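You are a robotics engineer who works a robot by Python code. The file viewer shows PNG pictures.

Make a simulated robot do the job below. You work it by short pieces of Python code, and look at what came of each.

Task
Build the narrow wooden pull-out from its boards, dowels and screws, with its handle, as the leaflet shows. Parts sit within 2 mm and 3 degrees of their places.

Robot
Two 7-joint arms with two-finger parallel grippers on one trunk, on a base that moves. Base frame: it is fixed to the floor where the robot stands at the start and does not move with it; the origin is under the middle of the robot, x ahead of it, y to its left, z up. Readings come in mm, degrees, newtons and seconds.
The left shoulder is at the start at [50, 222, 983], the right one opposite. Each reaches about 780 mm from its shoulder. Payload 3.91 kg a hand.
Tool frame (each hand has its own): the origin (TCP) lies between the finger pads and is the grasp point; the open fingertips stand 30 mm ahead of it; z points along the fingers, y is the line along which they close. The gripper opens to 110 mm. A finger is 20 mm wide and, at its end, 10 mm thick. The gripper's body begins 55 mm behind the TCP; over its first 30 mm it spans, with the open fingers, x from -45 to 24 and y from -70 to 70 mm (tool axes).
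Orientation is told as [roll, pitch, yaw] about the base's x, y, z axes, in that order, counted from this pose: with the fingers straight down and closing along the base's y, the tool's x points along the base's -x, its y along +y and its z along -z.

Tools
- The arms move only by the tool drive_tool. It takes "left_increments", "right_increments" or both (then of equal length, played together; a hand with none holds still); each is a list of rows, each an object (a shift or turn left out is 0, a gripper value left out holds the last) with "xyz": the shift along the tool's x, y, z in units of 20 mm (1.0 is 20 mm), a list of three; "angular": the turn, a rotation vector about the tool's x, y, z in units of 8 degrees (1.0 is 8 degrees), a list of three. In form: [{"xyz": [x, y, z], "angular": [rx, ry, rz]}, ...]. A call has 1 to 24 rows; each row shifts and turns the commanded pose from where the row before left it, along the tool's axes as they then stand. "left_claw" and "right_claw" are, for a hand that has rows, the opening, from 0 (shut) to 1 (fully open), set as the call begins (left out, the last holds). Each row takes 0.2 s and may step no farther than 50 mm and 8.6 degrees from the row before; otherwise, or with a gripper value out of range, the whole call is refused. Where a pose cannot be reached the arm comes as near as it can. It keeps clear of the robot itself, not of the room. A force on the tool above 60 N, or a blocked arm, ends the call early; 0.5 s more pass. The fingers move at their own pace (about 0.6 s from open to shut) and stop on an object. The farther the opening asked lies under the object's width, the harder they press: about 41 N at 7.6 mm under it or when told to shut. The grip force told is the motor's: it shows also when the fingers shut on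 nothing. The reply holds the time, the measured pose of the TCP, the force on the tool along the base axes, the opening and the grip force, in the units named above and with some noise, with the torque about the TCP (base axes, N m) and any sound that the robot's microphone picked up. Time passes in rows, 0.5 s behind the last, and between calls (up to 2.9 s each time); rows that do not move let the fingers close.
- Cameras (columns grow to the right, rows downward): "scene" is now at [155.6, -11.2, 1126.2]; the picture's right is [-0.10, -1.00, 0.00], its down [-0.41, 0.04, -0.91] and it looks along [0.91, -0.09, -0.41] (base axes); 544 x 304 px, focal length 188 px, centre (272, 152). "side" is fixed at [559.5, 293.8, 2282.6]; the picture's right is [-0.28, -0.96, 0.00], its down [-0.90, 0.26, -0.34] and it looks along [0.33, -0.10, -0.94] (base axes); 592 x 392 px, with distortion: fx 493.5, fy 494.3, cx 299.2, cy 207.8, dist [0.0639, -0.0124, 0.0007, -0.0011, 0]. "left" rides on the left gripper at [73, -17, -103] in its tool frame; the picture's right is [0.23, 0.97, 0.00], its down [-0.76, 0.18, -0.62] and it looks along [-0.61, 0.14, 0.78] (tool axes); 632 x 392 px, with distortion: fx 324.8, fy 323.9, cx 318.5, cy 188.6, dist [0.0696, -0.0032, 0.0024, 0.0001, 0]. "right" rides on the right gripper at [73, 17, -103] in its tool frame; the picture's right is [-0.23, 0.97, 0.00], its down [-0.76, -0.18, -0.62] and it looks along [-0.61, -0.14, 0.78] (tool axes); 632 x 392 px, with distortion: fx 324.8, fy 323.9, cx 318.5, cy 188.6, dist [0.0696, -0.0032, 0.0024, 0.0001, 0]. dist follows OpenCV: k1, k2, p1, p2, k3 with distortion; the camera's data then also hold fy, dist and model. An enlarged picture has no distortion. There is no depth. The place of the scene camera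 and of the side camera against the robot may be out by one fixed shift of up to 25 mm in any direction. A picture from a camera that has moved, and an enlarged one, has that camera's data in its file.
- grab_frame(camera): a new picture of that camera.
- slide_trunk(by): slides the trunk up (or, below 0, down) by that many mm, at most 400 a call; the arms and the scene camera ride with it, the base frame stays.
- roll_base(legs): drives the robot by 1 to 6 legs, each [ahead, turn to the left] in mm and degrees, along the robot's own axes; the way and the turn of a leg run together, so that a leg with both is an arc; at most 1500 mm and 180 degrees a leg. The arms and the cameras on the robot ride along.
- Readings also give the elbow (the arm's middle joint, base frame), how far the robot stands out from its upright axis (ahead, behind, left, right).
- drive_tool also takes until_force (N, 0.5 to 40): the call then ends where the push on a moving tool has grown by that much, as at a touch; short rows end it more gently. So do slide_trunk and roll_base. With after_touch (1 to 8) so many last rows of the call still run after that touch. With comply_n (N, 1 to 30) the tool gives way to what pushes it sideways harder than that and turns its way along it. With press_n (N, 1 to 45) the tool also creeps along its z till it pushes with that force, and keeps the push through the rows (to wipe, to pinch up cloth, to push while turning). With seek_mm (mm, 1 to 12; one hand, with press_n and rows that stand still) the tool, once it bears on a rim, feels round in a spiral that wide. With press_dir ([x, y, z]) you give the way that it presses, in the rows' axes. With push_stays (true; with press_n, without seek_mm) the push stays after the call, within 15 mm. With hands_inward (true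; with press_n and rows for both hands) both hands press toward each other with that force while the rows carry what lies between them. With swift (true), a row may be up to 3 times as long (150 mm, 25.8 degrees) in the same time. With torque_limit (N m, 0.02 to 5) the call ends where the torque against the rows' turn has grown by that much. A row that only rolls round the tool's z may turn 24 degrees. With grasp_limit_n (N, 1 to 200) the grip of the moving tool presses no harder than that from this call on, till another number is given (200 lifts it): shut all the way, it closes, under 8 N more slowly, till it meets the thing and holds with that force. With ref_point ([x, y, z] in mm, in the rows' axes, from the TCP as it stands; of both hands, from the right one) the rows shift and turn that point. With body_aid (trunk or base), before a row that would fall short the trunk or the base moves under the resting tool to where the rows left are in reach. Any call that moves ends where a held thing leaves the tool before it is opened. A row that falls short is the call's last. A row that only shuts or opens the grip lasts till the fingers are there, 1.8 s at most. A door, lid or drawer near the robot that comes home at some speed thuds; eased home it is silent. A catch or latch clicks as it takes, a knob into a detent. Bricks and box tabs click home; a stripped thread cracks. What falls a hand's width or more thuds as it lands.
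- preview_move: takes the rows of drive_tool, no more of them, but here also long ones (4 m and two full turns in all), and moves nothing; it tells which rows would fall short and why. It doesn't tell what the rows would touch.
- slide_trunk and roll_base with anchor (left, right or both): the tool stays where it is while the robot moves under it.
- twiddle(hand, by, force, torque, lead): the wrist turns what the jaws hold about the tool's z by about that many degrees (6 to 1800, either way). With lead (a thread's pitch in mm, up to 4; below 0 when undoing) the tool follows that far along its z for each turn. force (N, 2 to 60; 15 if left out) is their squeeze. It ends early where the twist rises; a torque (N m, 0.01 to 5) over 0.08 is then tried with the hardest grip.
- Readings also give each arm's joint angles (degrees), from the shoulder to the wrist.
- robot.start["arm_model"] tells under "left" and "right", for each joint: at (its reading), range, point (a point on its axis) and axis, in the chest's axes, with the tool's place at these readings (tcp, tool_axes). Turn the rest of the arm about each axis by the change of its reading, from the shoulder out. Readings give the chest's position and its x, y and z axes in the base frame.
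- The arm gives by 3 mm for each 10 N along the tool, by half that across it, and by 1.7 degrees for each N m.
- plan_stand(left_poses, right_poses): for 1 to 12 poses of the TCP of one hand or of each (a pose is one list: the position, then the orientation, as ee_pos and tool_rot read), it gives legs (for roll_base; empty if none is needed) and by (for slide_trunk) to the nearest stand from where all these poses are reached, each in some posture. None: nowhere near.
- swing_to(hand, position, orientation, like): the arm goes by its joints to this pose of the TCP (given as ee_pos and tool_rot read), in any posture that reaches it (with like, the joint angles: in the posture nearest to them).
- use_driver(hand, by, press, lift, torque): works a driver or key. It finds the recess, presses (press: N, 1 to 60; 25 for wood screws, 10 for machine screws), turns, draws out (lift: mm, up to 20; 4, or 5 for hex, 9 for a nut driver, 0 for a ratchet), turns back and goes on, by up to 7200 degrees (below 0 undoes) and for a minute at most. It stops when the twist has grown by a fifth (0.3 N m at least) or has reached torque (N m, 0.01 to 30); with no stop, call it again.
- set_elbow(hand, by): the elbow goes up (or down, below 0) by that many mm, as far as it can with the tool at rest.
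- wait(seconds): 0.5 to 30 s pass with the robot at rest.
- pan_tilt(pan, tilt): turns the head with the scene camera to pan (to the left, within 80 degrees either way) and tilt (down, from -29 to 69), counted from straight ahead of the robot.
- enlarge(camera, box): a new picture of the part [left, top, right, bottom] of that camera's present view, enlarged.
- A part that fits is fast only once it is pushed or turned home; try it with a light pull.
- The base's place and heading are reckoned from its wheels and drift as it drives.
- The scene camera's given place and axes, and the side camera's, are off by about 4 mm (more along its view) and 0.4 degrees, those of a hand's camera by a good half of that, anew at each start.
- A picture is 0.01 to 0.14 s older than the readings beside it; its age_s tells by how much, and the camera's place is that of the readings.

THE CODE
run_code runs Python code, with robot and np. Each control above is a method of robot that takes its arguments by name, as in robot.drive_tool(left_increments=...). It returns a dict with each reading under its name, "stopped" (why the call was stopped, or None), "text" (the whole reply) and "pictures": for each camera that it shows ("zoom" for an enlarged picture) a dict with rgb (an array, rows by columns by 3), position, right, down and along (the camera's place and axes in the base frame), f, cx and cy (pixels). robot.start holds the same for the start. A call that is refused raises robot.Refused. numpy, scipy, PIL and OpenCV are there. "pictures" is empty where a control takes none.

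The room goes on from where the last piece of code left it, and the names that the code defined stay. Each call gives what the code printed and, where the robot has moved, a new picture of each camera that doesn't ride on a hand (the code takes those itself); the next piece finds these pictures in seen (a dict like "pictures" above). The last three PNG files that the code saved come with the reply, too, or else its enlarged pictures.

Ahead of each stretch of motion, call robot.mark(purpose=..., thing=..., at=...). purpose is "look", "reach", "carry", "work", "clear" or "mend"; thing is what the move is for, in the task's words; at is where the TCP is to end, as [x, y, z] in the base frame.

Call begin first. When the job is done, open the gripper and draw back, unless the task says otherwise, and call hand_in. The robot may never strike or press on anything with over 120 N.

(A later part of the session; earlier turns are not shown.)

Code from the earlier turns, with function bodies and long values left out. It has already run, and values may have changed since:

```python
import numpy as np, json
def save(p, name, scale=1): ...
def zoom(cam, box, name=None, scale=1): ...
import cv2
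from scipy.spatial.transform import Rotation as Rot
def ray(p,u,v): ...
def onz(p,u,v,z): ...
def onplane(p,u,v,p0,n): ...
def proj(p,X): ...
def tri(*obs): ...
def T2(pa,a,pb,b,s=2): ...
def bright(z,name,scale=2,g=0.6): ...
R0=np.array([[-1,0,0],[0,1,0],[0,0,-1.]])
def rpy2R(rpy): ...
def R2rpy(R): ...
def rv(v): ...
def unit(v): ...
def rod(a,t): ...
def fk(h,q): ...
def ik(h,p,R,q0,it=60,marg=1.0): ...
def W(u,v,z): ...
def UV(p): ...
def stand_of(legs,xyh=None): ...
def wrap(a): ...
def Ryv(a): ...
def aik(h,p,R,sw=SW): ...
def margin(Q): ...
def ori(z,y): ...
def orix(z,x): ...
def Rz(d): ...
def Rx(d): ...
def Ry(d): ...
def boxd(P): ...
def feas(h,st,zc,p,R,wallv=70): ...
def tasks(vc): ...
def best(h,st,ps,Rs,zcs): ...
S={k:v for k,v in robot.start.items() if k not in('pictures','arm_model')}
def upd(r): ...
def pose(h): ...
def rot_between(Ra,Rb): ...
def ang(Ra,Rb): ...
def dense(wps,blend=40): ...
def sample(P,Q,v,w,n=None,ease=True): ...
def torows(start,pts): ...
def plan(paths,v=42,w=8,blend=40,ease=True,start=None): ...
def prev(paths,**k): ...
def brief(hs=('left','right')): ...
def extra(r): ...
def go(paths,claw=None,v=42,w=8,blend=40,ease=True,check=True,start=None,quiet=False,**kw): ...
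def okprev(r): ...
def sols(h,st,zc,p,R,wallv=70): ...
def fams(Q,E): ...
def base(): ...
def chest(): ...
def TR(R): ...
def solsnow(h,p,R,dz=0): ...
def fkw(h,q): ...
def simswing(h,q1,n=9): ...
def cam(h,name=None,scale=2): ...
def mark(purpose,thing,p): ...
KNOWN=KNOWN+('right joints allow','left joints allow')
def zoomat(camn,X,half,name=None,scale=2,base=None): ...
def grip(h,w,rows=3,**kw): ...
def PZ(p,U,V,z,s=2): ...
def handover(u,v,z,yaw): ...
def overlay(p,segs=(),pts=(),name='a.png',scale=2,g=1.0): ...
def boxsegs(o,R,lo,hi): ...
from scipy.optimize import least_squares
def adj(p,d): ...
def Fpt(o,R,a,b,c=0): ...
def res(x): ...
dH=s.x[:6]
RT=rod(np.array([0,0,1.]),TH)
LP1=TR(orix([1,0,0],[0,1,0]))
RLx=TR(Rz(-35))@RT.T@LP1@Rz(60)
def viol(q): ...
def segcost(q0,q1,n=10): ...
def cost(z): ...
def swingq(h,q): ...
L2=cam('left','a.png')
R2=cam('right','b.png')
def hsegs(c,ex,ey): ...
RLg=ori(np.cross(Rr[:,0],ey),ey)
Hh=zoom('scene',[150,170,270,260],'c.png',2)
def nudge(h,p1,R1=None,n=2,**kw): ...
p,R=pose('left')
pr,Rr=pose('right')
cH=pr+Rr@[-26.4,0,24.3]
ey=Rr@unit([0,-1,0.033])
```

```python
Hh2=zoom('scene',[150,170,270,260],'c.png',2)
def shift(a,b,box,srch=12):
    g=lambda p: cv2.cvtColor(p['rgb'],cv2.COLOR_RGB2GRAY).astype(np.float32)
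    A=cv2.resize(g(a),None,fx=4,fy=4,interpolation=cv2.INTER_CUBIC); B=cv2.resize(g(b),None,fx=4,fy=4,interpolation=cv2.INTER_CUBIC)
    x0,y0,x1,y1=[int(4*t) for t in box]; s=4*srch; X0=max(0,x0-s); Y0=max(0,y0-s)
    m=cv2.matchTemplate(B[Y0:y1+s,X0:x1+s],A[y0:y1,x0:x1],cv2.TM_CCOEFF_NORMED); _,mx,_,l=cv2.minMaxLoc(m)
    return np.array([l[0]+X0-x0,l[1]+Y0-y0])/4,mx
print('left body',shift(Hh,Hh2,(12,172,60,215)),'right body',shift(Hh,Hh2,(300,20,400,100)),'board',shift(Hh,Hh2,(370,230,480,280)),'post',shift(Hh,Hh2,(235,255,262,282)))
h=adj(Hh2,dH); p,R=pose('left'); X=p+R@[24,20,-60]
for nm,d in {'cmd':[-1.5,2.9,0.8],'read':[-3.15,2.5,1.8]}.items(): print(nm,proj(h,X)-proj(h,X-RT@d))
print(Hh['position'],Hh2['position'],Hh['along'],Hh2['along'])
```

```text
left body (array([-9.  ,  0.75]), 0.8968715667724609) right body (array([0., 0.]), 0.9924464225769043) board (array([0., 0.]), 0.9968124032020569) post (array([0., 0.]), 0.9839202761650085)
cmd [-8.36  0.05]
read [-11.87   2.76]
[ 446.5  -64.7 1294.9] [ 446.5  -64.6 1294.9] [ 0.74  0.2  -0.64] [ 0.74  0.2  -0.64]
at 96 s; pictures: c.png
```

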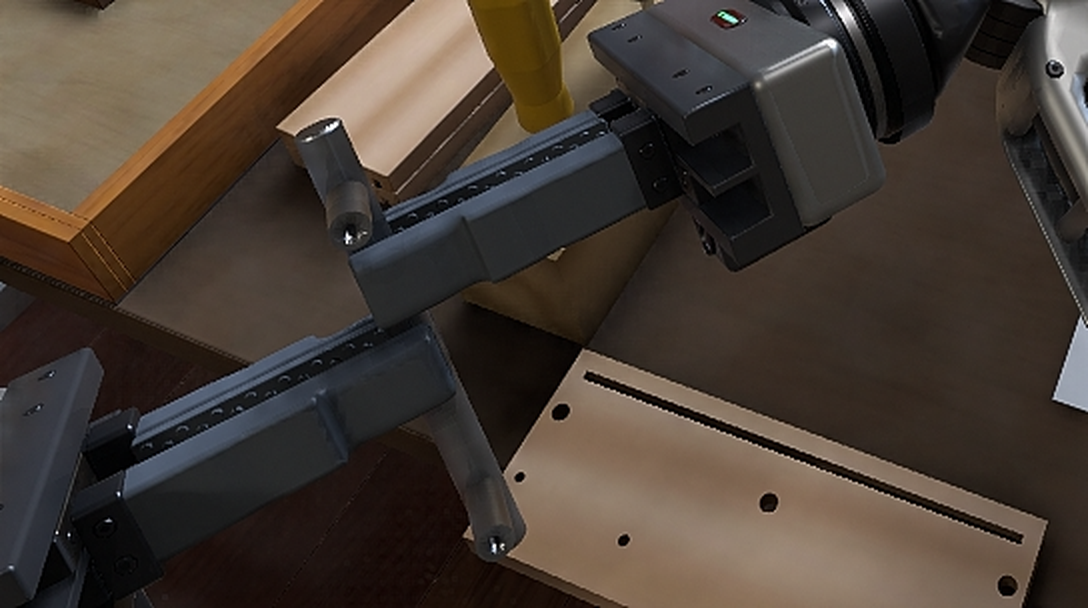

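```python
for h in ('left','right'):
    for k in range(3):
        r=robot.grab_frame(camera=h); P_=r['pictures'][h]; p,R=pose(h)
        A=np.c_[P_['right'],P_['down'],P_['along']]
        print(h,R.T@(P_['position']-p),(R.T@A).T.round(4).tolist())
print(r.keys()); print(r['text'])
for h in ('left','right'):
    P_=robot.start['pictures'][h]; p=np.array(robot.start[h+'_ee_pos']); R=rpy2R(robot.start[h+'_tool_rot']); A=np.c_[P_['right'],P_['down'],P_['along']]
    print(h,R.T@(P_['position']-p),(R.T@A).T.round(4).tolist())
    x,Rk,_=fkw(h,S[h+'_joint angles']); p,R=pose(h); print('   fk-read',RT.T@(x-p),rot_between(R,Rk))
```

```text
left [  74.57  -19.69 -102.08] [[0.2281, 0.9736, -0.0029], [-0.7618, 0.1766, -0.6234], [-0.6065, 0.1443, 0.7819]]
left [  74.57  -19.69 -102.08] [[0.2281, 0.9736, -0.0029], [-0.7618, 0.1766, -0.6234], [-0.6065, 0.1443, 0.7819]]
left [  74.57  -19.69 -102.08] [[0.2281, 0.9736, -0.0029], [-0.7618, 0.1766, -0.6234], [-0.6065, 0.1443, 0.7819]]
right [  75.05   15.48 -102.53] [[-0.2267, 0.974, -0.0011], [-0.7627, -0.1782, -0.6217], [-0.6057, -0.1401, 0.7832]]
right [  75.05   15.48 -102.53] [[-0.2267, 0.974, -0.0011], [-0.7627, -0.1782, -0.6217], [-0.6057, -0.1401, 0.7832]]
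right [  75.05   15.48 -102.53] [[-0.2267, 0.974, -0.0011], [-0.7627, -0.1782, -0.6217], [-0.6057, -0.1401, 0.7832]]
dict_keys(['stopped', 'text', 'taken', 'pictures'])
taken
left [  71.21  -16.58 -103.08] [[0.226, 0.9742, -0.0006], [-0.7608, 0.1762, -0.6246], [-0.6084, 0.1416, 0.7809]]
   fk-read [ 0.39  1.56 -1.24] [-0.15 -0.05 -0.1 ]
right [  74.38   17.2  -103.07] [[-0.2278, 0.9737, 0.0003], [-0.7615, -0.178, -0.6233], [-0.607, -0.1423, 0.7819]]
   fk-read [0.52 0.25 0.57] [0.01 0.01 0.09]
at 96 s; pictures: none, as the robot has not moved
```

```python
def raw(h): return np.array(S[h+'_ee_pos'],float), rpy2R(S[h+'_tool_rot'])
def orth(A):
    U_,_,V_=np.linalg.svd(A); return U_@V_
CAM0={'left':(np.array([73.,-17,-103]),orth(np.array([[0.227,0.974,0],[-0.7616,0.1775,-0.6233],[-0.6071,0.1415,0.782]]).T)),
      'right':(np.array([73.,17,-103]),orth(np.array([[-0.227,0.974,0],[-0.7616,-0.1775,-0.6233],[-0.6071,-0.1415,0.782]]).T))}
CAMD={'left':np.zeros(6),'right':np.zeros(6)}
def from_cam(h):
    P_=robot.grab_frame(camera=h)['pictures'][h]; A=orth(np.c_[P_['right'],P_['down'],P_['along']]); R=A@CAM0[h][1].T
    return P_['position']-R@CAM0[h][0],R
def from_fk(h):
    x,R,_=fkw(h,S[h+'_joint angles']); return x,orth(R)
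EST={}; LOG=[]
def skew(a): return np.array([[0,-a[2],a[1]],[a[2],0,-a[0]],[-a[1],a[0],0]])
def dpose(a,b): return np.r_[b[0]-a[0],Rot.from_matrix(b[1]@a[1].T).as_rotvec(degrees=True)]
def meas(h):
    return [raw(h),from_cam(h),from_fk(h)]
SIG=[np.r_[[1.1]*3,[0.25]*3],np.r_[[1.1]*3,[0.25]*3],np.r_[[1.2]*3,[0.25]*3]]
def kupd(h,tag=''):
    e=EST[h]; M=meas(h); LOG.append((h,tag,[dpose((e['p'],e['R']),m) for m in M],np.array(S[h+'_ft_force'])))
    for m,sg in zip(M,SIG):
        y=dpose((e['p'],e['R']),m); K=e['P']@np.linalg.inv(e['P']+np.diag(sg**2)); d=K@y
        e['p']=e['p']+d[:3]; e['R']=rv(d[3:])@e['R']; e['P']=(np.eye(6)-K)@e['P']
def kreset(h):
    p,R=raw(h); EST[h]=dict(p=p,R=R,P=np.diag(np.r_[[400.]*3,[25.]*3])); kupd(h,'reset')
def kpred(h,rows):
    e=EST[h]; p0=e['p'].copy(); L=0; A=0
    for r in rows:
        d=np.array(r.get('xyz',[0,0,0]))*20; w=np.array(r.get('angular',[0,0,0]))*8
        e['p']=e['p']+e['R']@d; e['R']=e['R']@rv(w); L+=np.linalg.norm(d); A+=np.linalg.norm(w)
    F=np.eye(6); F[:3,3:]=-skew(e['p']-p0)*np.pi/180
    e['P']=F@e['P']@F.T+np.diag(np.r_[[(0.05+0.001*L+0.003*A)**2]*3,[(0.01+0.0002*L+0.001*A)**2]*3])
    return L+A
def pose(h): return EST[h]['p'].copy(),EST[h]['R'].copy()
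def moving(rows): return any(np.any(r.get('xyz',[0])) or np.any(r.get('angular',[0])) for r in rows)
def drive(rowsd,claw=None,upd_filter=True,**kw):
    args={h+'_increments':rowsd[h] for h in rowsd}
    for h,c in (claw or {}).items():
        args[h+'_claw']=float(np.clip(c/110,0,1))
        if h not in rowsd: args[h+'_increments']=[{}]*len(next(iter(rowsd.values())))
    r=upd(robot.drive_tool(**args,**kw)); extra(r)
    free=any(k in kw for k in ('press_n','comply_n','seek_mm')) 
    for h in rowsd:
        p0,R0_=pose(h)
        if r['stopped'] or free or 'out of reach' in r['text']:
            e=EST[h]; kpred(h,rowsd[h]); d=e['p']-p0; w=dpose((p0,R0_),pose(h))[3:]
            if free or 'out of reach' in r['text'] or np.linalg.norm(w)>2: kreset(h)
            else:
                e['P'][:3,:3]+=np.outer(d,d)+0.05*np.eye(3); kupd(h,'stop')
        elif moving(rowsd[h]):
            kpred(h,rowsd[h])
            if upd_filter and np.linalg.norm(np.array(S[h+'_ft_force'])+[0,0,LOAD[h]])<4: kupd(h,'move')
    if r['stopped']: print('STOPPED',r['stopped'][:90])
    return r
LOAD={'left':1.3,'right':0}
def extra(r):
    for l in r['text'].split('\n'):
        if l and not l.startswith(KNOWN) and l!=r['stopped']: print('  >>',l)
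def go(paths,claw=None,v=42,w=8,blend=40,ease=True,check=True,quiet=False,**kw):
    if check:
        r=prev(paths,v=v,w=w,blend=blend,ease=ease)
        if not okprev(r): print('PREVIEW:',r['text']); raise RuntimeError('preview')
    rows=plan(paths,v,w,blend,ease); n=len(next(iter(rows.values())))
    nc=int(np.ceil(n/24)); cuts=np.linspace(0,n,nc+1).round().astype(int)
    for a,b in zip(cuts[:-1],cuts[1:]):
        r=drive({h:rows[h][a:b] for h in rows},claw,**kw)
        if r['stopped']: break
    if not quiet: brief(paths.keys())
    return r
def grip(h,w,rows=1,**kw):
    r=drive({h:[{}]*rows},{h:w},**kw); print(h,'width',S[h+'_grip_width'],'grip',S[h+'_grasp_force'],'F',RT.T@np.array(S[h+'_ft_force']),'T',RT.T@np.array(S[h+'_ft_torque'])); return r
def fixcam(h,P_):
    p,R=pose(h); d=CAMD[h]; q=dict(P_); A=R@CAM0[h][1]@rv(d[3:]); q['position']=p+R@(CAM0[h][0]+d[:3]); q['right'],q['down'],q['along']=A.T; q['tcp']=(p,R); q['hand']=h; return q
HEAD=[]
def fix(c,P_):
    if c in('left','right'): return fixcam(c,P_)
    if c=='scene': return adj(P_,dH)
    return P_
def cam(c,name=None,scale=2):
    p=fix(c,robot.grab_frame(camera=c)['pictures'][c])
    if name: save(p,name,scale)
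    return p
def zoom(c,box,name=None,scale=2):
    z=fix(c,robot.enlarge(camera=c,box=[float(b) for b in box])['pictures']['zoom'])
    if name: save(z,name,scale)
    return z
def zoomat(c,X,half,name=None,scale=2):
    p=cam(c); u,v=proj(p,X); H,Wd=p['rgb'].shape[:2]; hw=half; hh=half*H/Wd
    u=np.clip(u,hw,Wd-hw); v=np.clip(v,hh,H-hh)
    return zoom(c,[u-hw,v-hh,u+hw,v+hh],name,scale)
for h in ('left','right'): kreset(h); print(h,np.array(LOG[-1][2]))
p,R=pose('left'); pr,Rr=pose('right'); cH=pr+Rr@[-26.4,0,24.3]; print('bar in left',R.T@(cH-p))
# next: right hand goes to the driver, left under the board
Pd=W(200,709,1010)
for yaw in (0,90,-90,180):
    Q,E=solsnow('right',Pd,TR(Rz(yaw)@R0)); m=(Q[:,5]<0)&(Q[:,2]<0); print(yaw,Q[m][np.argmax(margin(Q[m]))].round() if m.any() else None)
Zd=zoomat('scene',W(190,709,870),50,'a.png',2)
```

```text
left [[ 0.    0.    0.    0.    0.    0.  ]
 [ 2.56  1.51  0.29 -0.12 -0.04 -0.12]
 [ 0.53  1.52 -1.24 -0.1   0.04 -0.16]]
right [[ 0.    0.    0.    0.    0.    0.  ]
 [-0.51  0.37  2.59  0.04  0.02 -0.12]
 [ 0.54  0.2   0.57 -0.06  0.07  0.  ]]
bar in left [-0.28  0.21 23.2 ]
0 [ 102.   23. -113.   55.  109.  -82.   84.]
90 [ 102.   23. -113.   55.  109.  -82.   -6.]
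-90 [ 112.   15. -141.   55.  136.  -71.  167.]
180 [ 102.   23. -113.   55.  109.  -82.  -96.]
at 96 s; pictures: a.png
```

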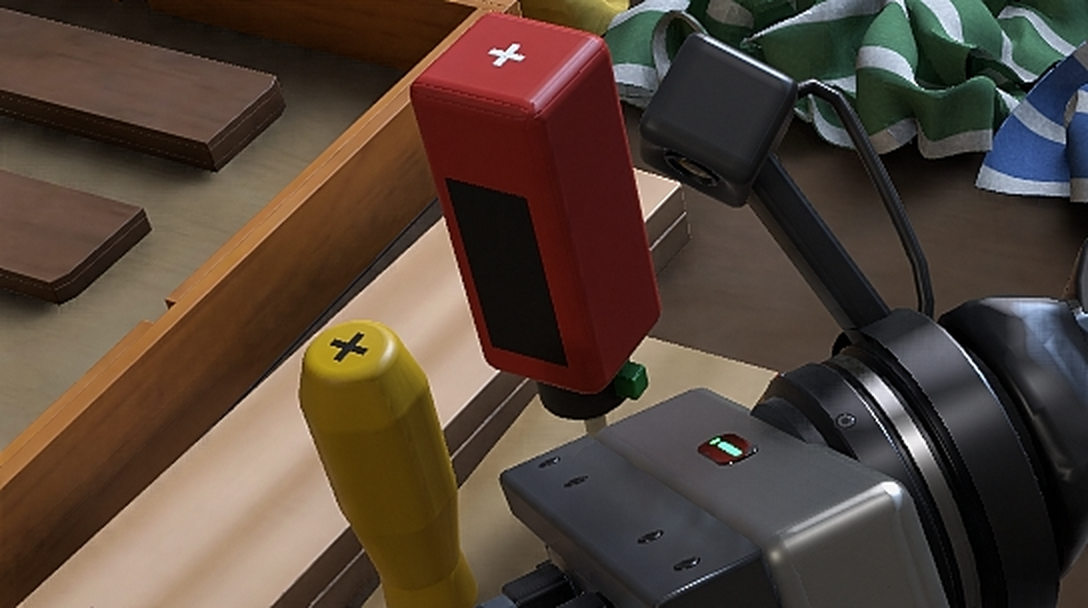

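```python
HinL=np.array([-0.3,0,23.2])
mark('clear','handle',W(15,538,930))
grip('right',60)
pr,Rr=pose('right'); pl,Rl=pose('left')
V1=(W(15,538,940),TR(orix([-0.42,0,-0.91],[-1,0,0])))
Ppre=W(-55-23.2,553,729-30.5)
paths={'right':[pr-Rr[:,2]*55,(W(60,560,990),TR(orix([-0.75,0.25,-0.6],[-0.5,0.2,0.8]))),V1],'left':[pl-Rl[:,2]*40,(W(-125,590,830),TR(Rz(-12))@RT.T@LP1@Rz(15)),(W(-100,555,705),LP1),(Ppre,LP1)]}
print(prev(paths)['text'])
```

```text
right width 59.6 grip 0.0 F [-0.44  0.36 -0.7 ] T [ 0.   -0.02  0.01]
every row is in reach
at 97 s; pictures: scene, side
```

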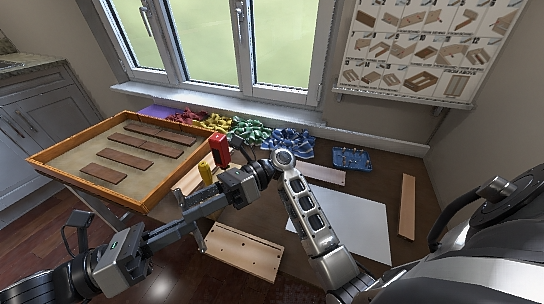

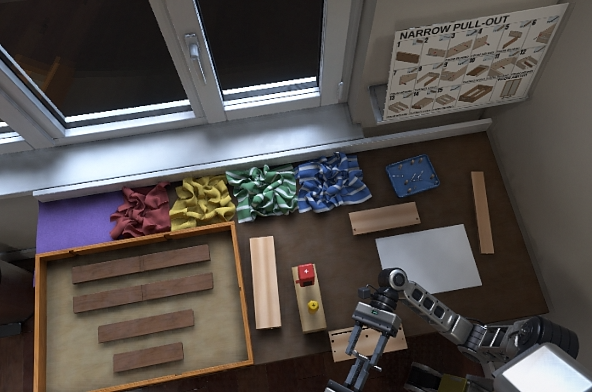

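```python
mark('carry','handle (step 2)',W(-35,553,699.5))
go(paths,claw={'right':110},blend=25)
for l in LOG[-2:]: print(l[0],l[1],'\n',np.array(l[2]))
V1c=cam('right','a.png')
H4=zoomat('scene',W(-15,553,735),75,'b.png',3)
```

```text
right: uvz [ 13.98 537.44 938.66] z_ax [-0.42  0.   -0.91] x_ax [-0.91 -0.    0.42] F [-1.04 -0.7  -0.8 ] T [ 0.01  0.03 -0.01] w 109.9 g 0.1
    q [41.3, 43.8, -44.2, 115.9, 86.1, -100.0, 115.2] elbow [ 168.91  268.79 1023.4 ]
left: uvz [-77.64 553.06 699.27] z_ax [ 1. -0.  0.] x_ax [ 0.  1. -0.] F [ 0.03 -0.3   0.6 ] T [ 0.03  0.08 -0.02] w 10.9 g 40.3
    q [25.7, 16.4, -106.5, 63.5, -113.0, -52.3, 64.7] elbow [-436.09  636.58  913.6 ]
right move 
 [[-2.01 -1.   -3.1   0.1   0.12  0.06]
 [-2.38 -0.96 -1.51  0.04  0.24  0.13]
 [-0.65 -0.32 -1.76  0.13  0.23  0.15]]
left move 
 [[-0.43 -1.01  0.9  -0.01 -0.1  -0.2 ]
 [ 2.    1.1   1.84 -0.08 -0.07 -0.15]
 [ 0.74  0.08  0.81  0.   -0.12 -0.23]]
at 100 s; pictures: scene, side, a.png, b.png
```

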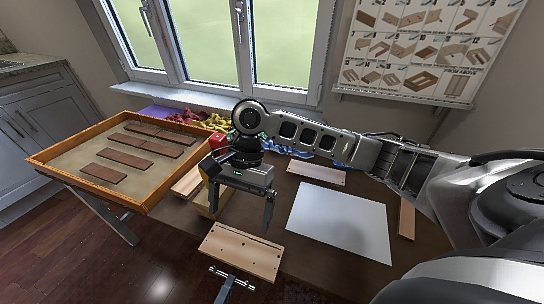

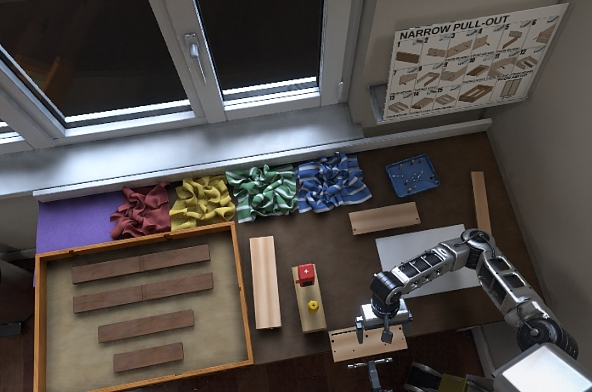

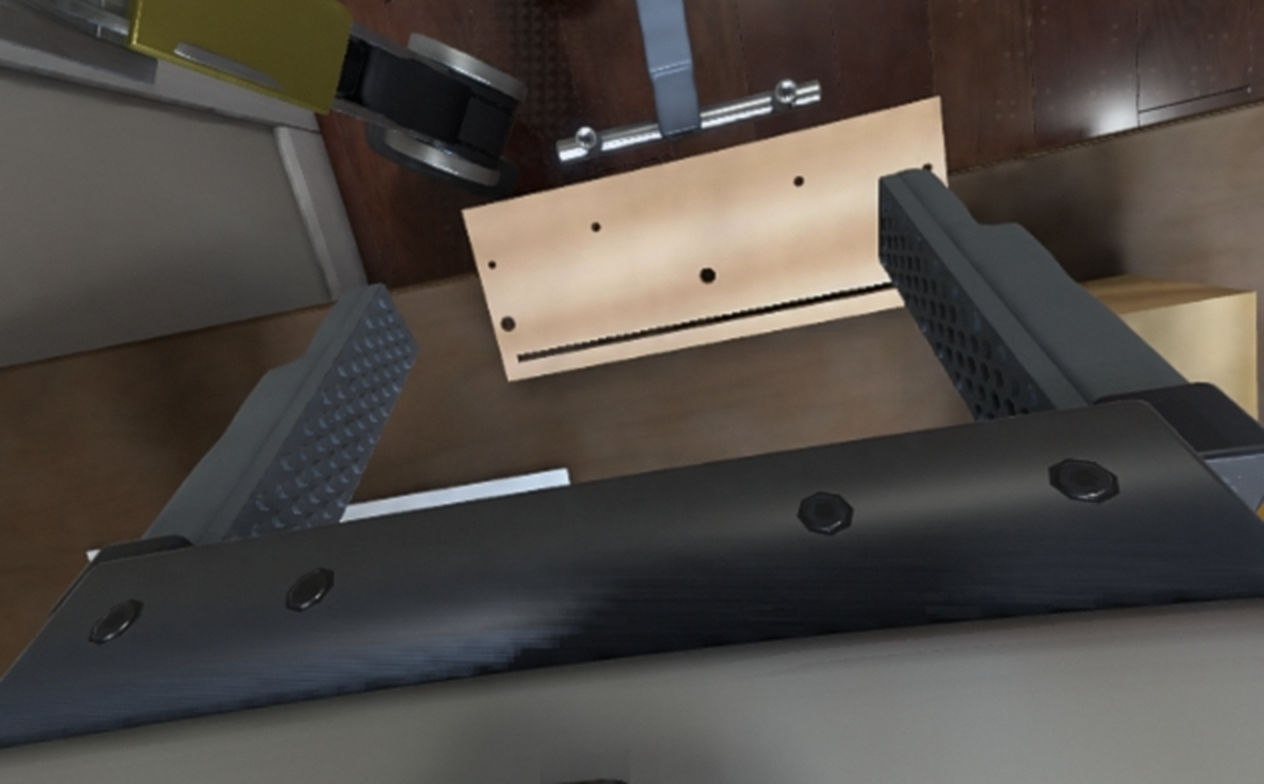

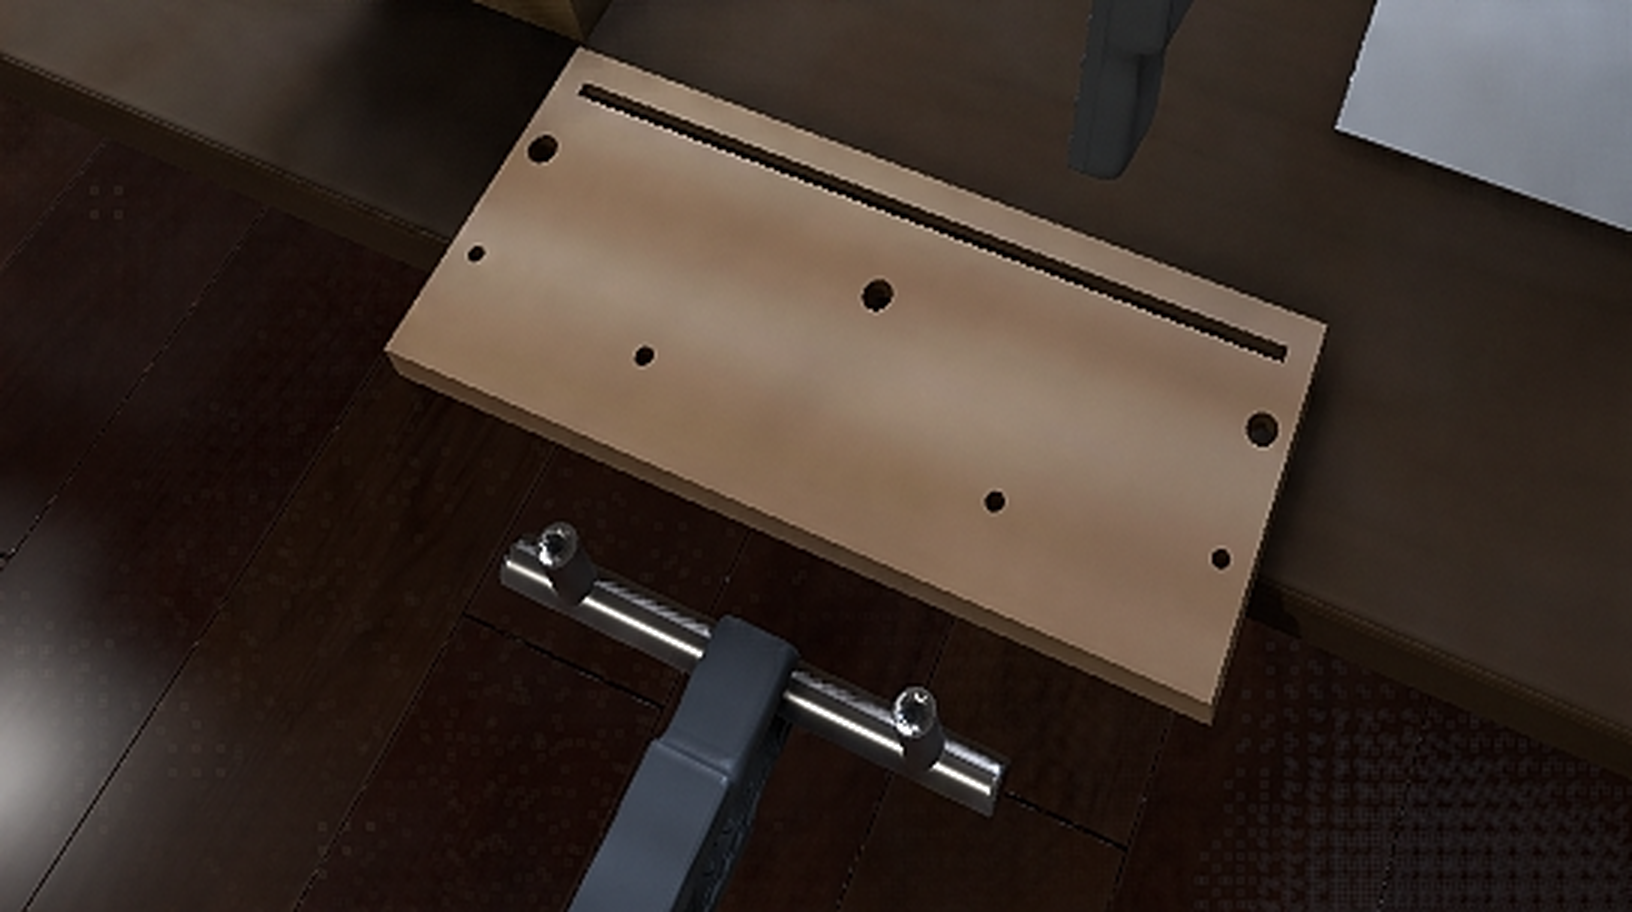

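```python
Z1=zoom('right',[270,35,430,134],'a.png',2)
Z2=zoom('right',[220,40,490,208])
Lc=cam('left','b.png')
Zs=zoom('side',[325,325,425,391],'c.png',2)
```

```text
at 100 s; pictures: a.png, b.png, c.png
```

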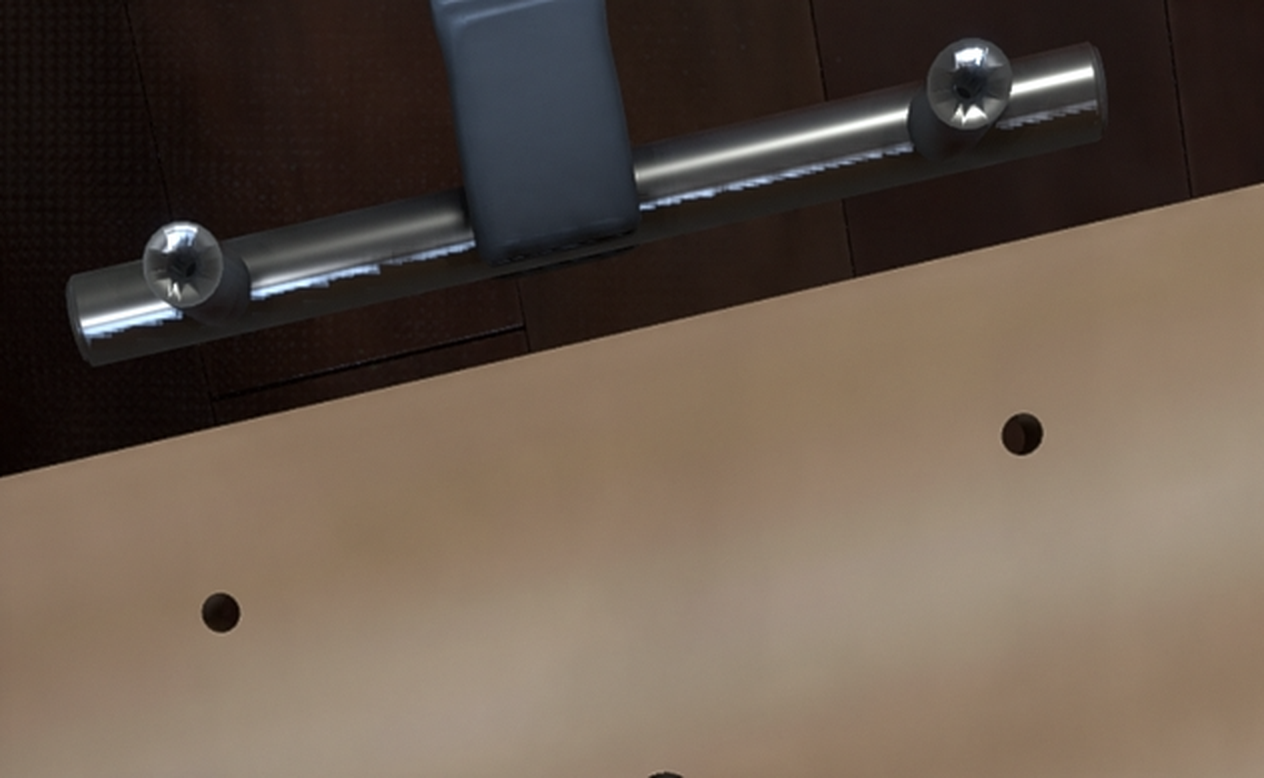

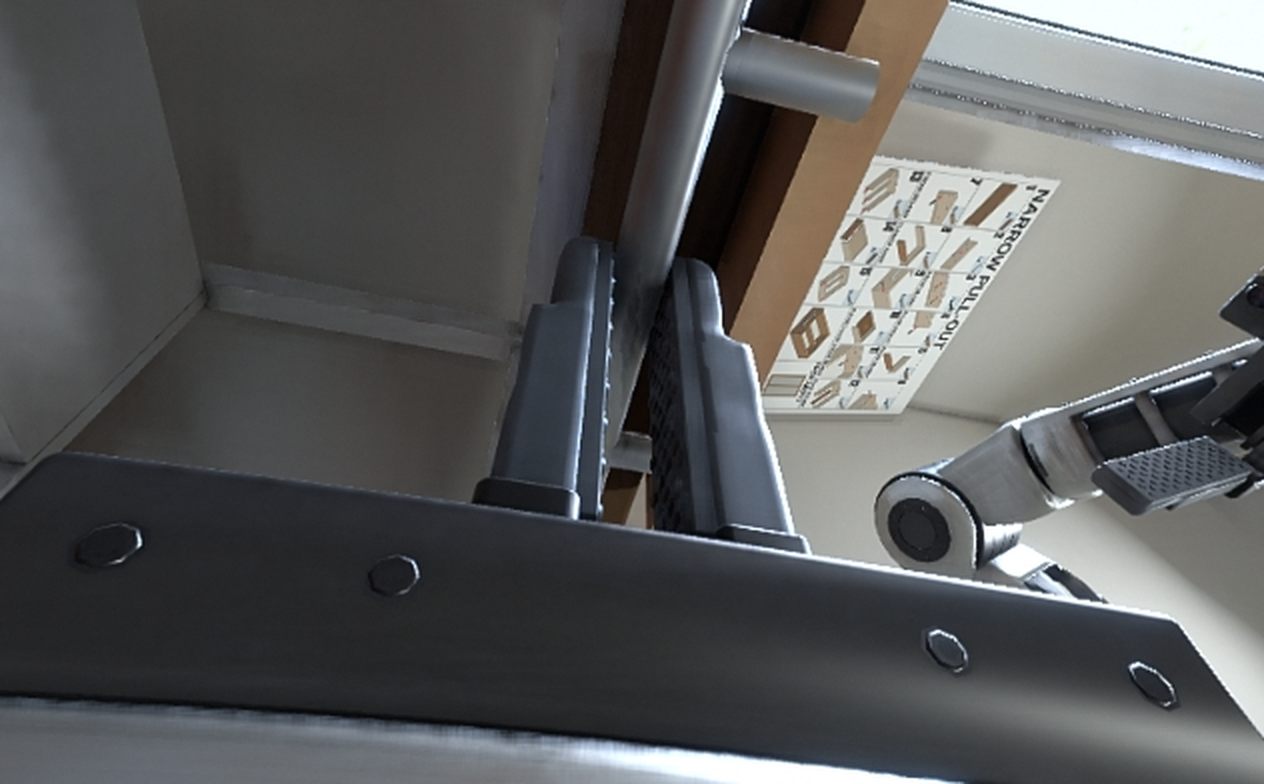

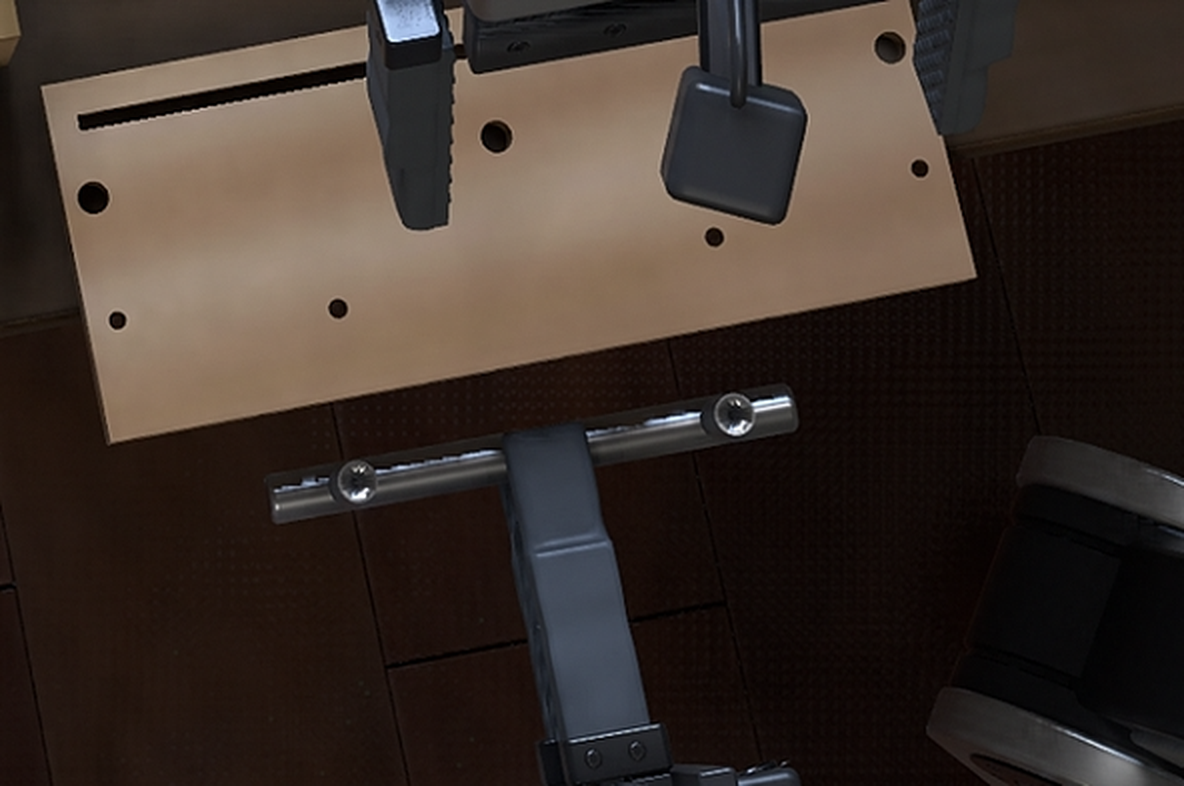

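```python
def blob(p,X=None,uv=None,r=10,frac=0.5):
    g=cv2.cvtColor(p['rgb'],cv2.COLOR_RGB2GRAY).astype(float); u,v=proj(p,X) if uv is None else uv
    x0=int(max(0,u-r)); y0=int(max(0,v-r)); w=g[y0:int(v+r)+1,x0:int(u+r)+1]
    hi=np.percentile(w,85); lo=np.percentile(w,1); m=(w<lo+frac*(hi-lo)).astype(np.uint8)
    n,lab,stt,cen=cv2.connectedComponentsWithStats(m)
    if n<2: return None
    k=1+np.argmin([np.hypot(c[0]+x0-u,c[1]+y0-v)-0.5*np.sqrt(s[4]) for c,s in zip(cen[1:],stt[1:])])
    cs,_=cv2.findContours((cv2.resize(w*1.0,None,fx=4,fy=4,interpolation=cv2.INTER_CUBIC)<lo+frac*(hi-lo)).astype(np.uint8)*cv2.resize(cv2.dilate((lab==k).astype(np.uint8),np.ones((3,3))),None,fx=4,fy=4,interpolation=cv2.INTER_NEAREST),cv2.RETR_EXTERNAL,cv2.CHAIN_APPROX_NONE)
    c=max(cs,key=len); M=cv2.moments(cv2.convexHull(c))
    return np.array([x0+(M['m10']/M['m00']+0.5)/4,y0+(M['m01']/M['m00']+0.5)/4])
Fa=zoom('right',[140,125,250,193]); Fb=zoom('right',[400,72,510,140])
im=np.concatenate([Fa['rgb'],Fb['rgb']],1); save(((im/255.)**0.6*255).astype(np.uint8),'a.png',1)
save(Z2,'b.png',2)
```

```text
at 100 s; pictures: a.png, b.png
```

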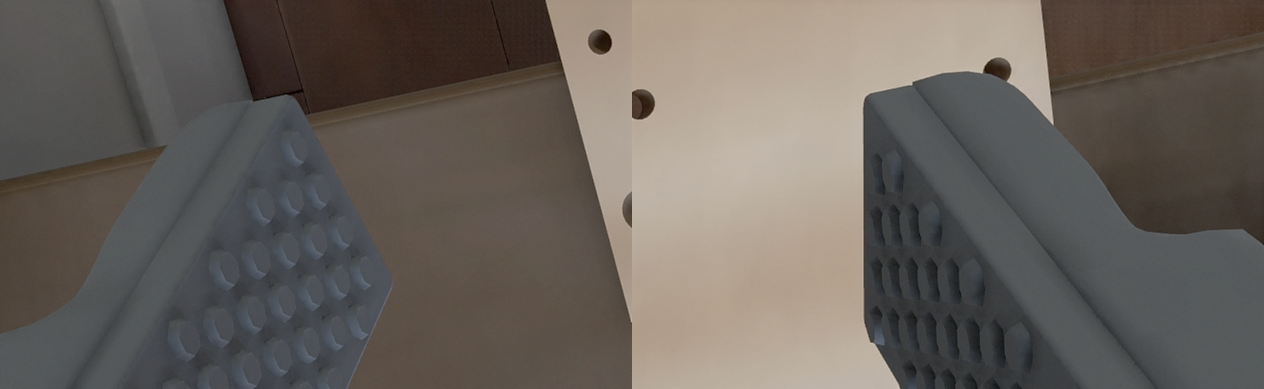

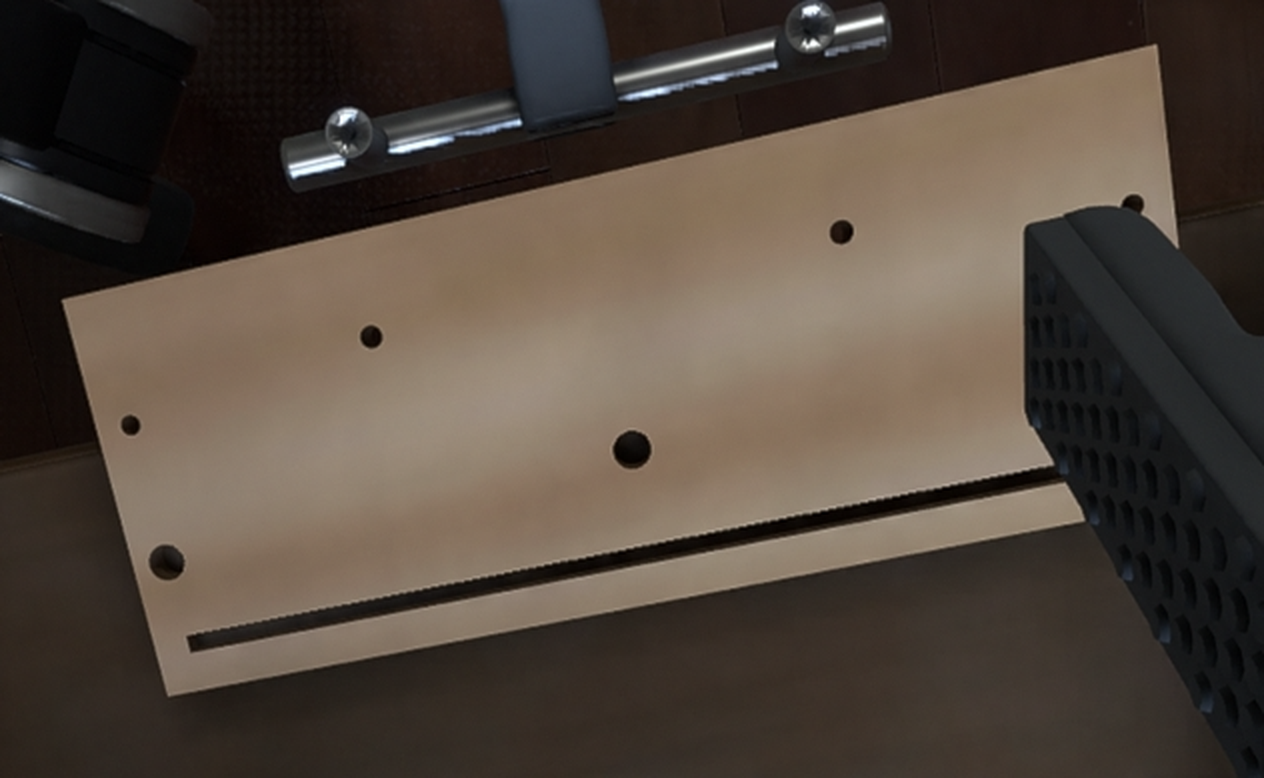

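```python
def recam(P_,d,dt=np.zeros(6)):
    p,R=P_['tcp']; p=p+dt[:3]; R=rv(dt[3:])@R; h=P_['hand']; q=dict(P_); A=R@CAM0[h][1]@rv(d[3:]); q['position']=p+R@(CAM0[h][0]+d[:3]); q['right'],q['down'],q['along']=A.T; return q
R2t=dict(R2); R2t['tcp']=(np.zeros(3),np.eye(3)); R2t['hand']='right'
obsZ2={'TR':(62,300),'TL':(1157,44),'BR':(168,696),'sR':(130.5,425),'dR':(167,562.5),'hR':(371,336.5),'hL':(841.5,232),'mid':(632,449.5)}
obsH4={'TL':(385,349),'TR':(1214,704),'BL':(579,46),'BR':(1327,324),'sL':(476,253.5),'dL':(542.5,149),'hL':(644,355.5),'hR':(994.5,501),'mid':(877,295),'sR':(1220.5,558.5),'dR':(1262,429)}
obsS={'TL':(109,443),'TR':(976,277),'BL':(42,86),'sL':(117.5,320.5),'dL':(93,197.5),'hL':(338,308.5),'hR':(714.5,237),'mid':(496.5,136.5),'sR':(920,168),'dR':(890,47)}
pl,Rl=pose('left')
def unpack(x):
    g=dict(dR=x[0:6],dHh=x[6:12],dt=x[12:18],bp=x[18:22],m=x[22:29],post=x[29:35],f=x[35:38],ds=x[38:44]); m=g['m']
    L2_,Hh_,sa,sb,db,mb,hb=110+m[0],87+m[1],102.5+m[2],27.5+m[3],57.5+m[4],54.3+m[5],21.2+m[6]
    g['M']={'TL':(L2_,0),'TR':(-L2_,0),'BL':(L2_,Hh_),'BR':(-L2_,Hh_),'sL':(sa,sb),'sR':(-sa,sb),'dL':(sa,db),'dR':(-sa,db),'hL':(48,hb),'hR':(-48,hb),'mid':(0,mb)}
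    g['o']=W(-32.5+g['bp'][0],553.5+g['bp'][1],745+g['bp'][2]); g['R']=TR(Rz(g['bp'][3]))
    c=W(-54.5+g['post'][0],553+g['post'][1],729.8+g['post'][2]); e=TR(Rz(g['post'][3])@Rx(g['post'][4]))[:,1]
    g['pL']=c+48*e; g['pR']=c-48*e
    return g
def res(x):
    g=unpack(x); r=[]; X={k:Fpt(g['o'],g['R'],*v) for k,v in g['M'].items()}
    z2=recam(Z2,g['dR'],g['dt']); z1=recam(Z1,g['dR'],g['dt']); h4=adj(H4,g['dHh']); zs=adj(Zs,g['ds'])
    for k,v in obsZ2.items(): r+=list((proj(z2,X[k])-np.array(v)/2)/0.4)
    for k,v in obsH4.items(): r+=list((proj(h4,X[k])-np.array(v)/3)/0.4)
    for k,v in obsS.items(): r+=list((proj(zs,X[k])-np.array(v)/2)/0.5)
    for Y,v in ((X['hR'],(221,612)),(X['hL'],(1022,434)),(g['pR'],(182.5,264.5)),(g['pL'],(969,84))): r+=list((proj(z1,Y)-np.array(v)/2)/0.4)
    for Y,v in ((g['pL'],(557,544)),(g['pR'],(914.5,712.5))): r+=list((proj(h4,Y)-np.array(v)/3)/0.5)
    for Y,v in ((g['pL'],(357.5,482)),(g['pR'],(735,415))): r+=list((proj(zs,Y)-np.array(v)/2)/0.5)
    p,R=Fa['tcp']; fw,fy,fz=10+g['f'][0],55+g['f'][1],30+g['f'][2]
    for P_,t,v in ((Fa,(fw,-fy,fz),(292,94)),(Fa,(-fw,-fy,fz),(394,283)),(Fb,(fw,fy,fz),(232,95)),(Fb,(-fw,fy,fz),(232,325))):
        r+=list((proj(recam(P_,g['dR']),p+R@np.array(t))-np.array(v))/3)
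    rr=recam(R2t,g['dR'])
    r+=list((proj(rr,np.array([41.6+g['post'][5],0,24.3]))-np.array([571,81])/2)/1.2); r+=list((proj(rr,np.array([21.6+g['post'][5],-30.5,25.3]))-np.array([456,212])/2)/1.2)
    return np.r_[r,g['dR'][:3]/3,g['dR'][3:]/0.3,g['dHh'][:3]/2,g['dHh'][3:]/0.2,g['dt'][:3]/0.6,g['dt'][3:]/0.1,g['bp']/[1.2,1.2,0.4,0.6],g['m']/0.6,g['post']/[0.7,0.7,0.6,0.4,0.2,0.7],g['f']/[0.7,0.6,0.5],g['ds'][:3]/30,g['ds'][3:]/1.5]
s=least_squares(res,np.zeros(44)); g=unpack(s.x)
for k in ('dR','dHh','dt','bp','m','post','f','ds'): print(k,g[k])
print(np.sqrt((s.fun**2).mean()),np.abs(s.fun).max())
cov=np.linalg.inv(s.jac.T@s.jac); print('sd dR',np.sqrt(np.diag(cov))[:6])
for k in ('hL','hR'): print(k,UV(Fpt(g['o'],g['R'],*g['M'][k])))
print(UV(g['pL']),UV(g['pR']))
```

```text
dR [-1.77  2.44  0.69  0.08 -0.16 -0.19]
dHh [-0.63 -0.7   1.   -0.06  0.05  0.02]
dt [-0.2  -0.69  0.44 -0.05  0.02  0.04]
bp [-1.06 -1.13 -0.1   0.49]
m [ 0.   -0.09 -0.04  0.41  0.44  0.05 -0.28]
post [ 0.61  1.44 -0.3  -0.24  0.03  1.38]
f [-0.35  0.52 -0.43]
ds [ 15.67   6.87 -22.64  -0.4   -0.12  -0.93]
0.5635891731964996 2.0581712243232175
sd dR [0.58 0.46 0.6  0.18 0.15 0.1 ]
hL [-13.05 600.55 744.9 ]
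hR [-12.23 504.55 744.9 ]
[-53.69 602.44 729.52] [-54.1  506.44 729.48]
at 100 s; pictures: none, as the robot has not moved
```

```python
CAMD['right']=g['dR'].copy()
def compose_d(d1,d2): return np.r_[d1[:3]+d2[:3],d1[3:]+d2[3:]]
dH=compose_d(dH,g['dHh']); dS=g['ds'].copy()
def fix(c,P_):
    if c in('left','right'): return fixcam(c,P_)
    if c=='scene': return adj(P_,dH)
    return adj(P_,dS)
FM={k:np.array(v) for k,v in g['M'].items()}; oF,RF=g['o'].copy(),g['R'].copy(); ZT=729.9
hL=Fpt(oF,RF,*FM['hL'],-15); hR=Fpt(oF,RF,*FM['hR'],-15)
pl,Rl=pose('left'); postsL=[Rl.T@(g['pL']-pl),Rl.T@(g['pR']-pl)]; print(postsL)
e0=unit(g['pL']-g['pR']); e1=unit(hL-hR); Rc=Rot.align_vectors([e1,[0,0,1]],[e0,Rl[:,1]],weights=[10,1])[0].as_matrix()
Rl1=Rc@Rl; pl1=(hL+hR)/2-Rl1@(postsL[0]+postsL[1])/2; print(UV(pl),UV(pl1),rot_between(Rl,Rl1))
go({'left':[(pl+RT@[6,0,-1.2],Rl1),(pl1-[0,0,1.5],Rl1)]},v=12,blend=3)
Z3=zoom('right',[280,60,420,147],'a.png',2); Lz=zoom('left',[300,0,500,124],'b.png',2)
```

```text
[array([49.42, 30.23, 23.88]), array([-46.58,  30.16,  23.69])]
[-77.64 553.06 699.27] [-36.41 550.86 699.71] [ 0.08  0.73 -0.02]
left: uvz [-35.99 550.47 697.67] z_ax [1.   0.01 0.  ] x_ax [-0.01  1.   -0.  ] F [ 0.21 -0.08 -0.3 ] T [-0.06  0.    0.01] w 10.9 g 41.1
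    q [26.4, 9.1, -105.6, 55.5, -112.2, -50.8, 66.9] elbow [-405.2   623.33  912.6 ]
at 102 s; pictures: scene, side, a.png, b.png
```

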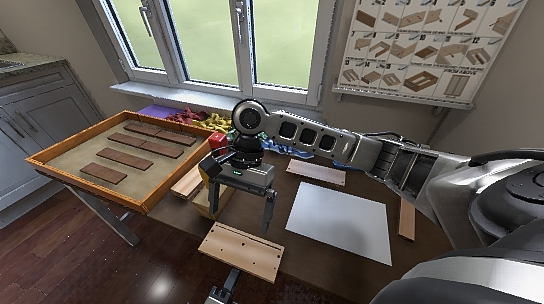

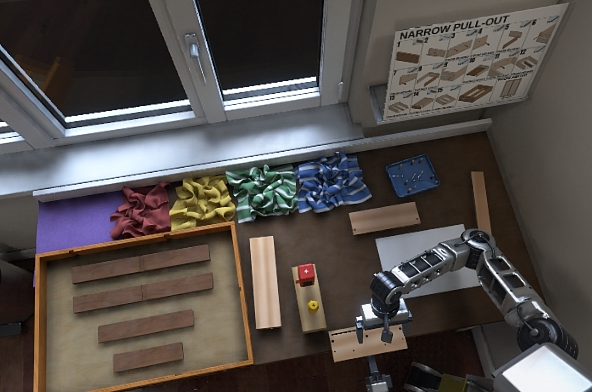

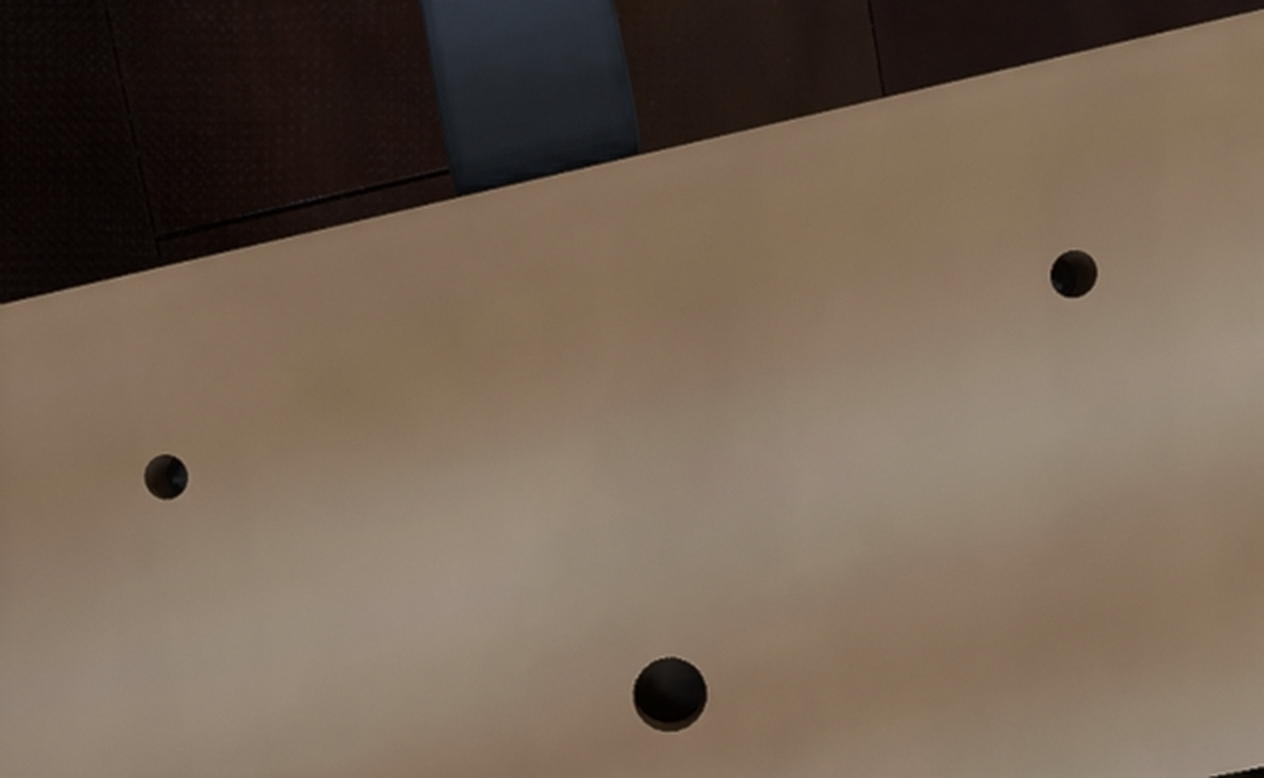

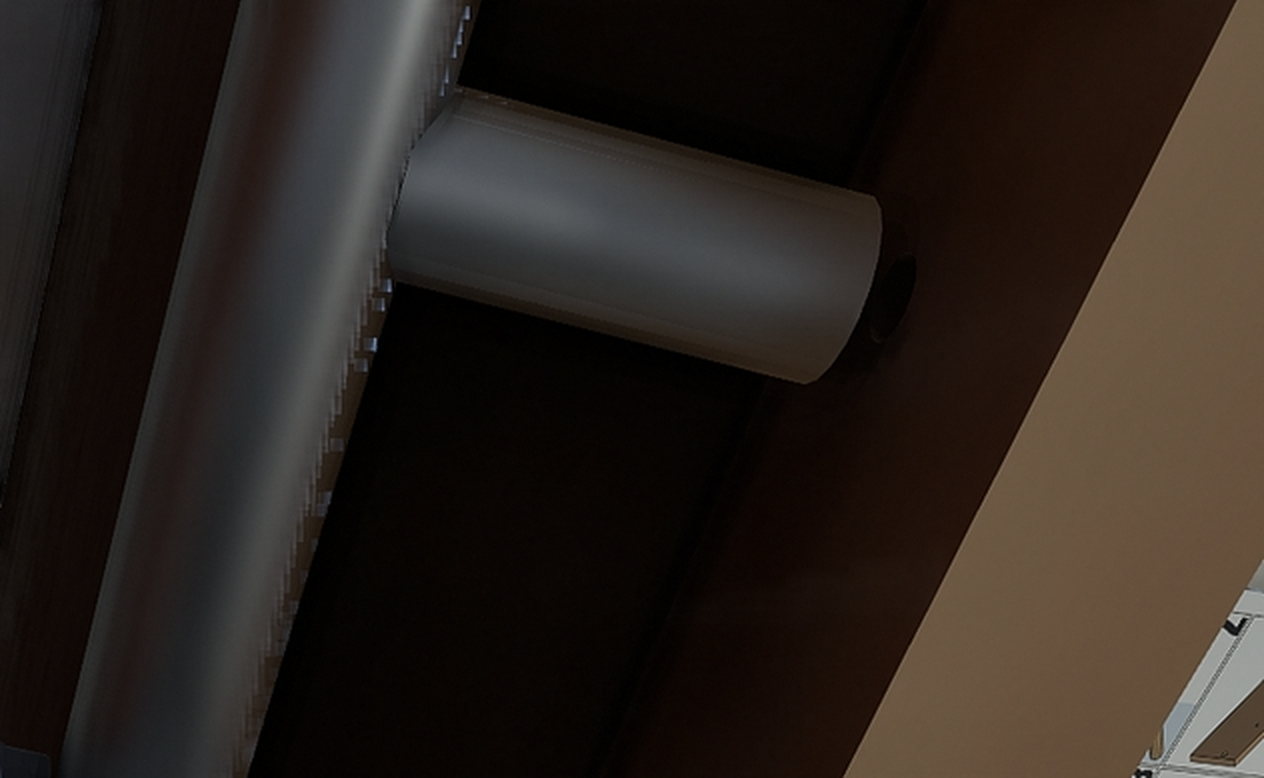

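```python
pl,Rl=pose('left'); PL=pl+Rl@postsL[0]
A_=onplane(Lz,839/2,289.5/2,PL,RT[:,0]); B_=onplane(Lz,892/2,299/2,PL,RT[:,0]); print(UV(PL),UV(A_),UV(B_),UV(hL))
go({'left':[pl+[0,0,2.0]]},v=2)
Lz=zoom('left',[390,15,495,80]); bright(Lz,'a.png',2,0.6)
```

```text
[-12.52 600.1  727.88] [-12.52 599.57 729.02] [-12.52 599.78 732.26] [-13.05 600.55 729.9 ]
left: uvz [-36.17 550.83 699.48] z_ax [1.   0.01 0.  ] x_ax [-0.01  1.   -0.  ] F [-0.45 -0.54  0.8 ] T [0.03 0.08 0.  ] w 10.9 g 40.6
    q [26.6, 9.7, -105.4, 56.5, -112.0, -50.5, 66.4] elbow [-402.83  622.65  915.1 ]
at 102 s; pictures: scene, side, a.png
```

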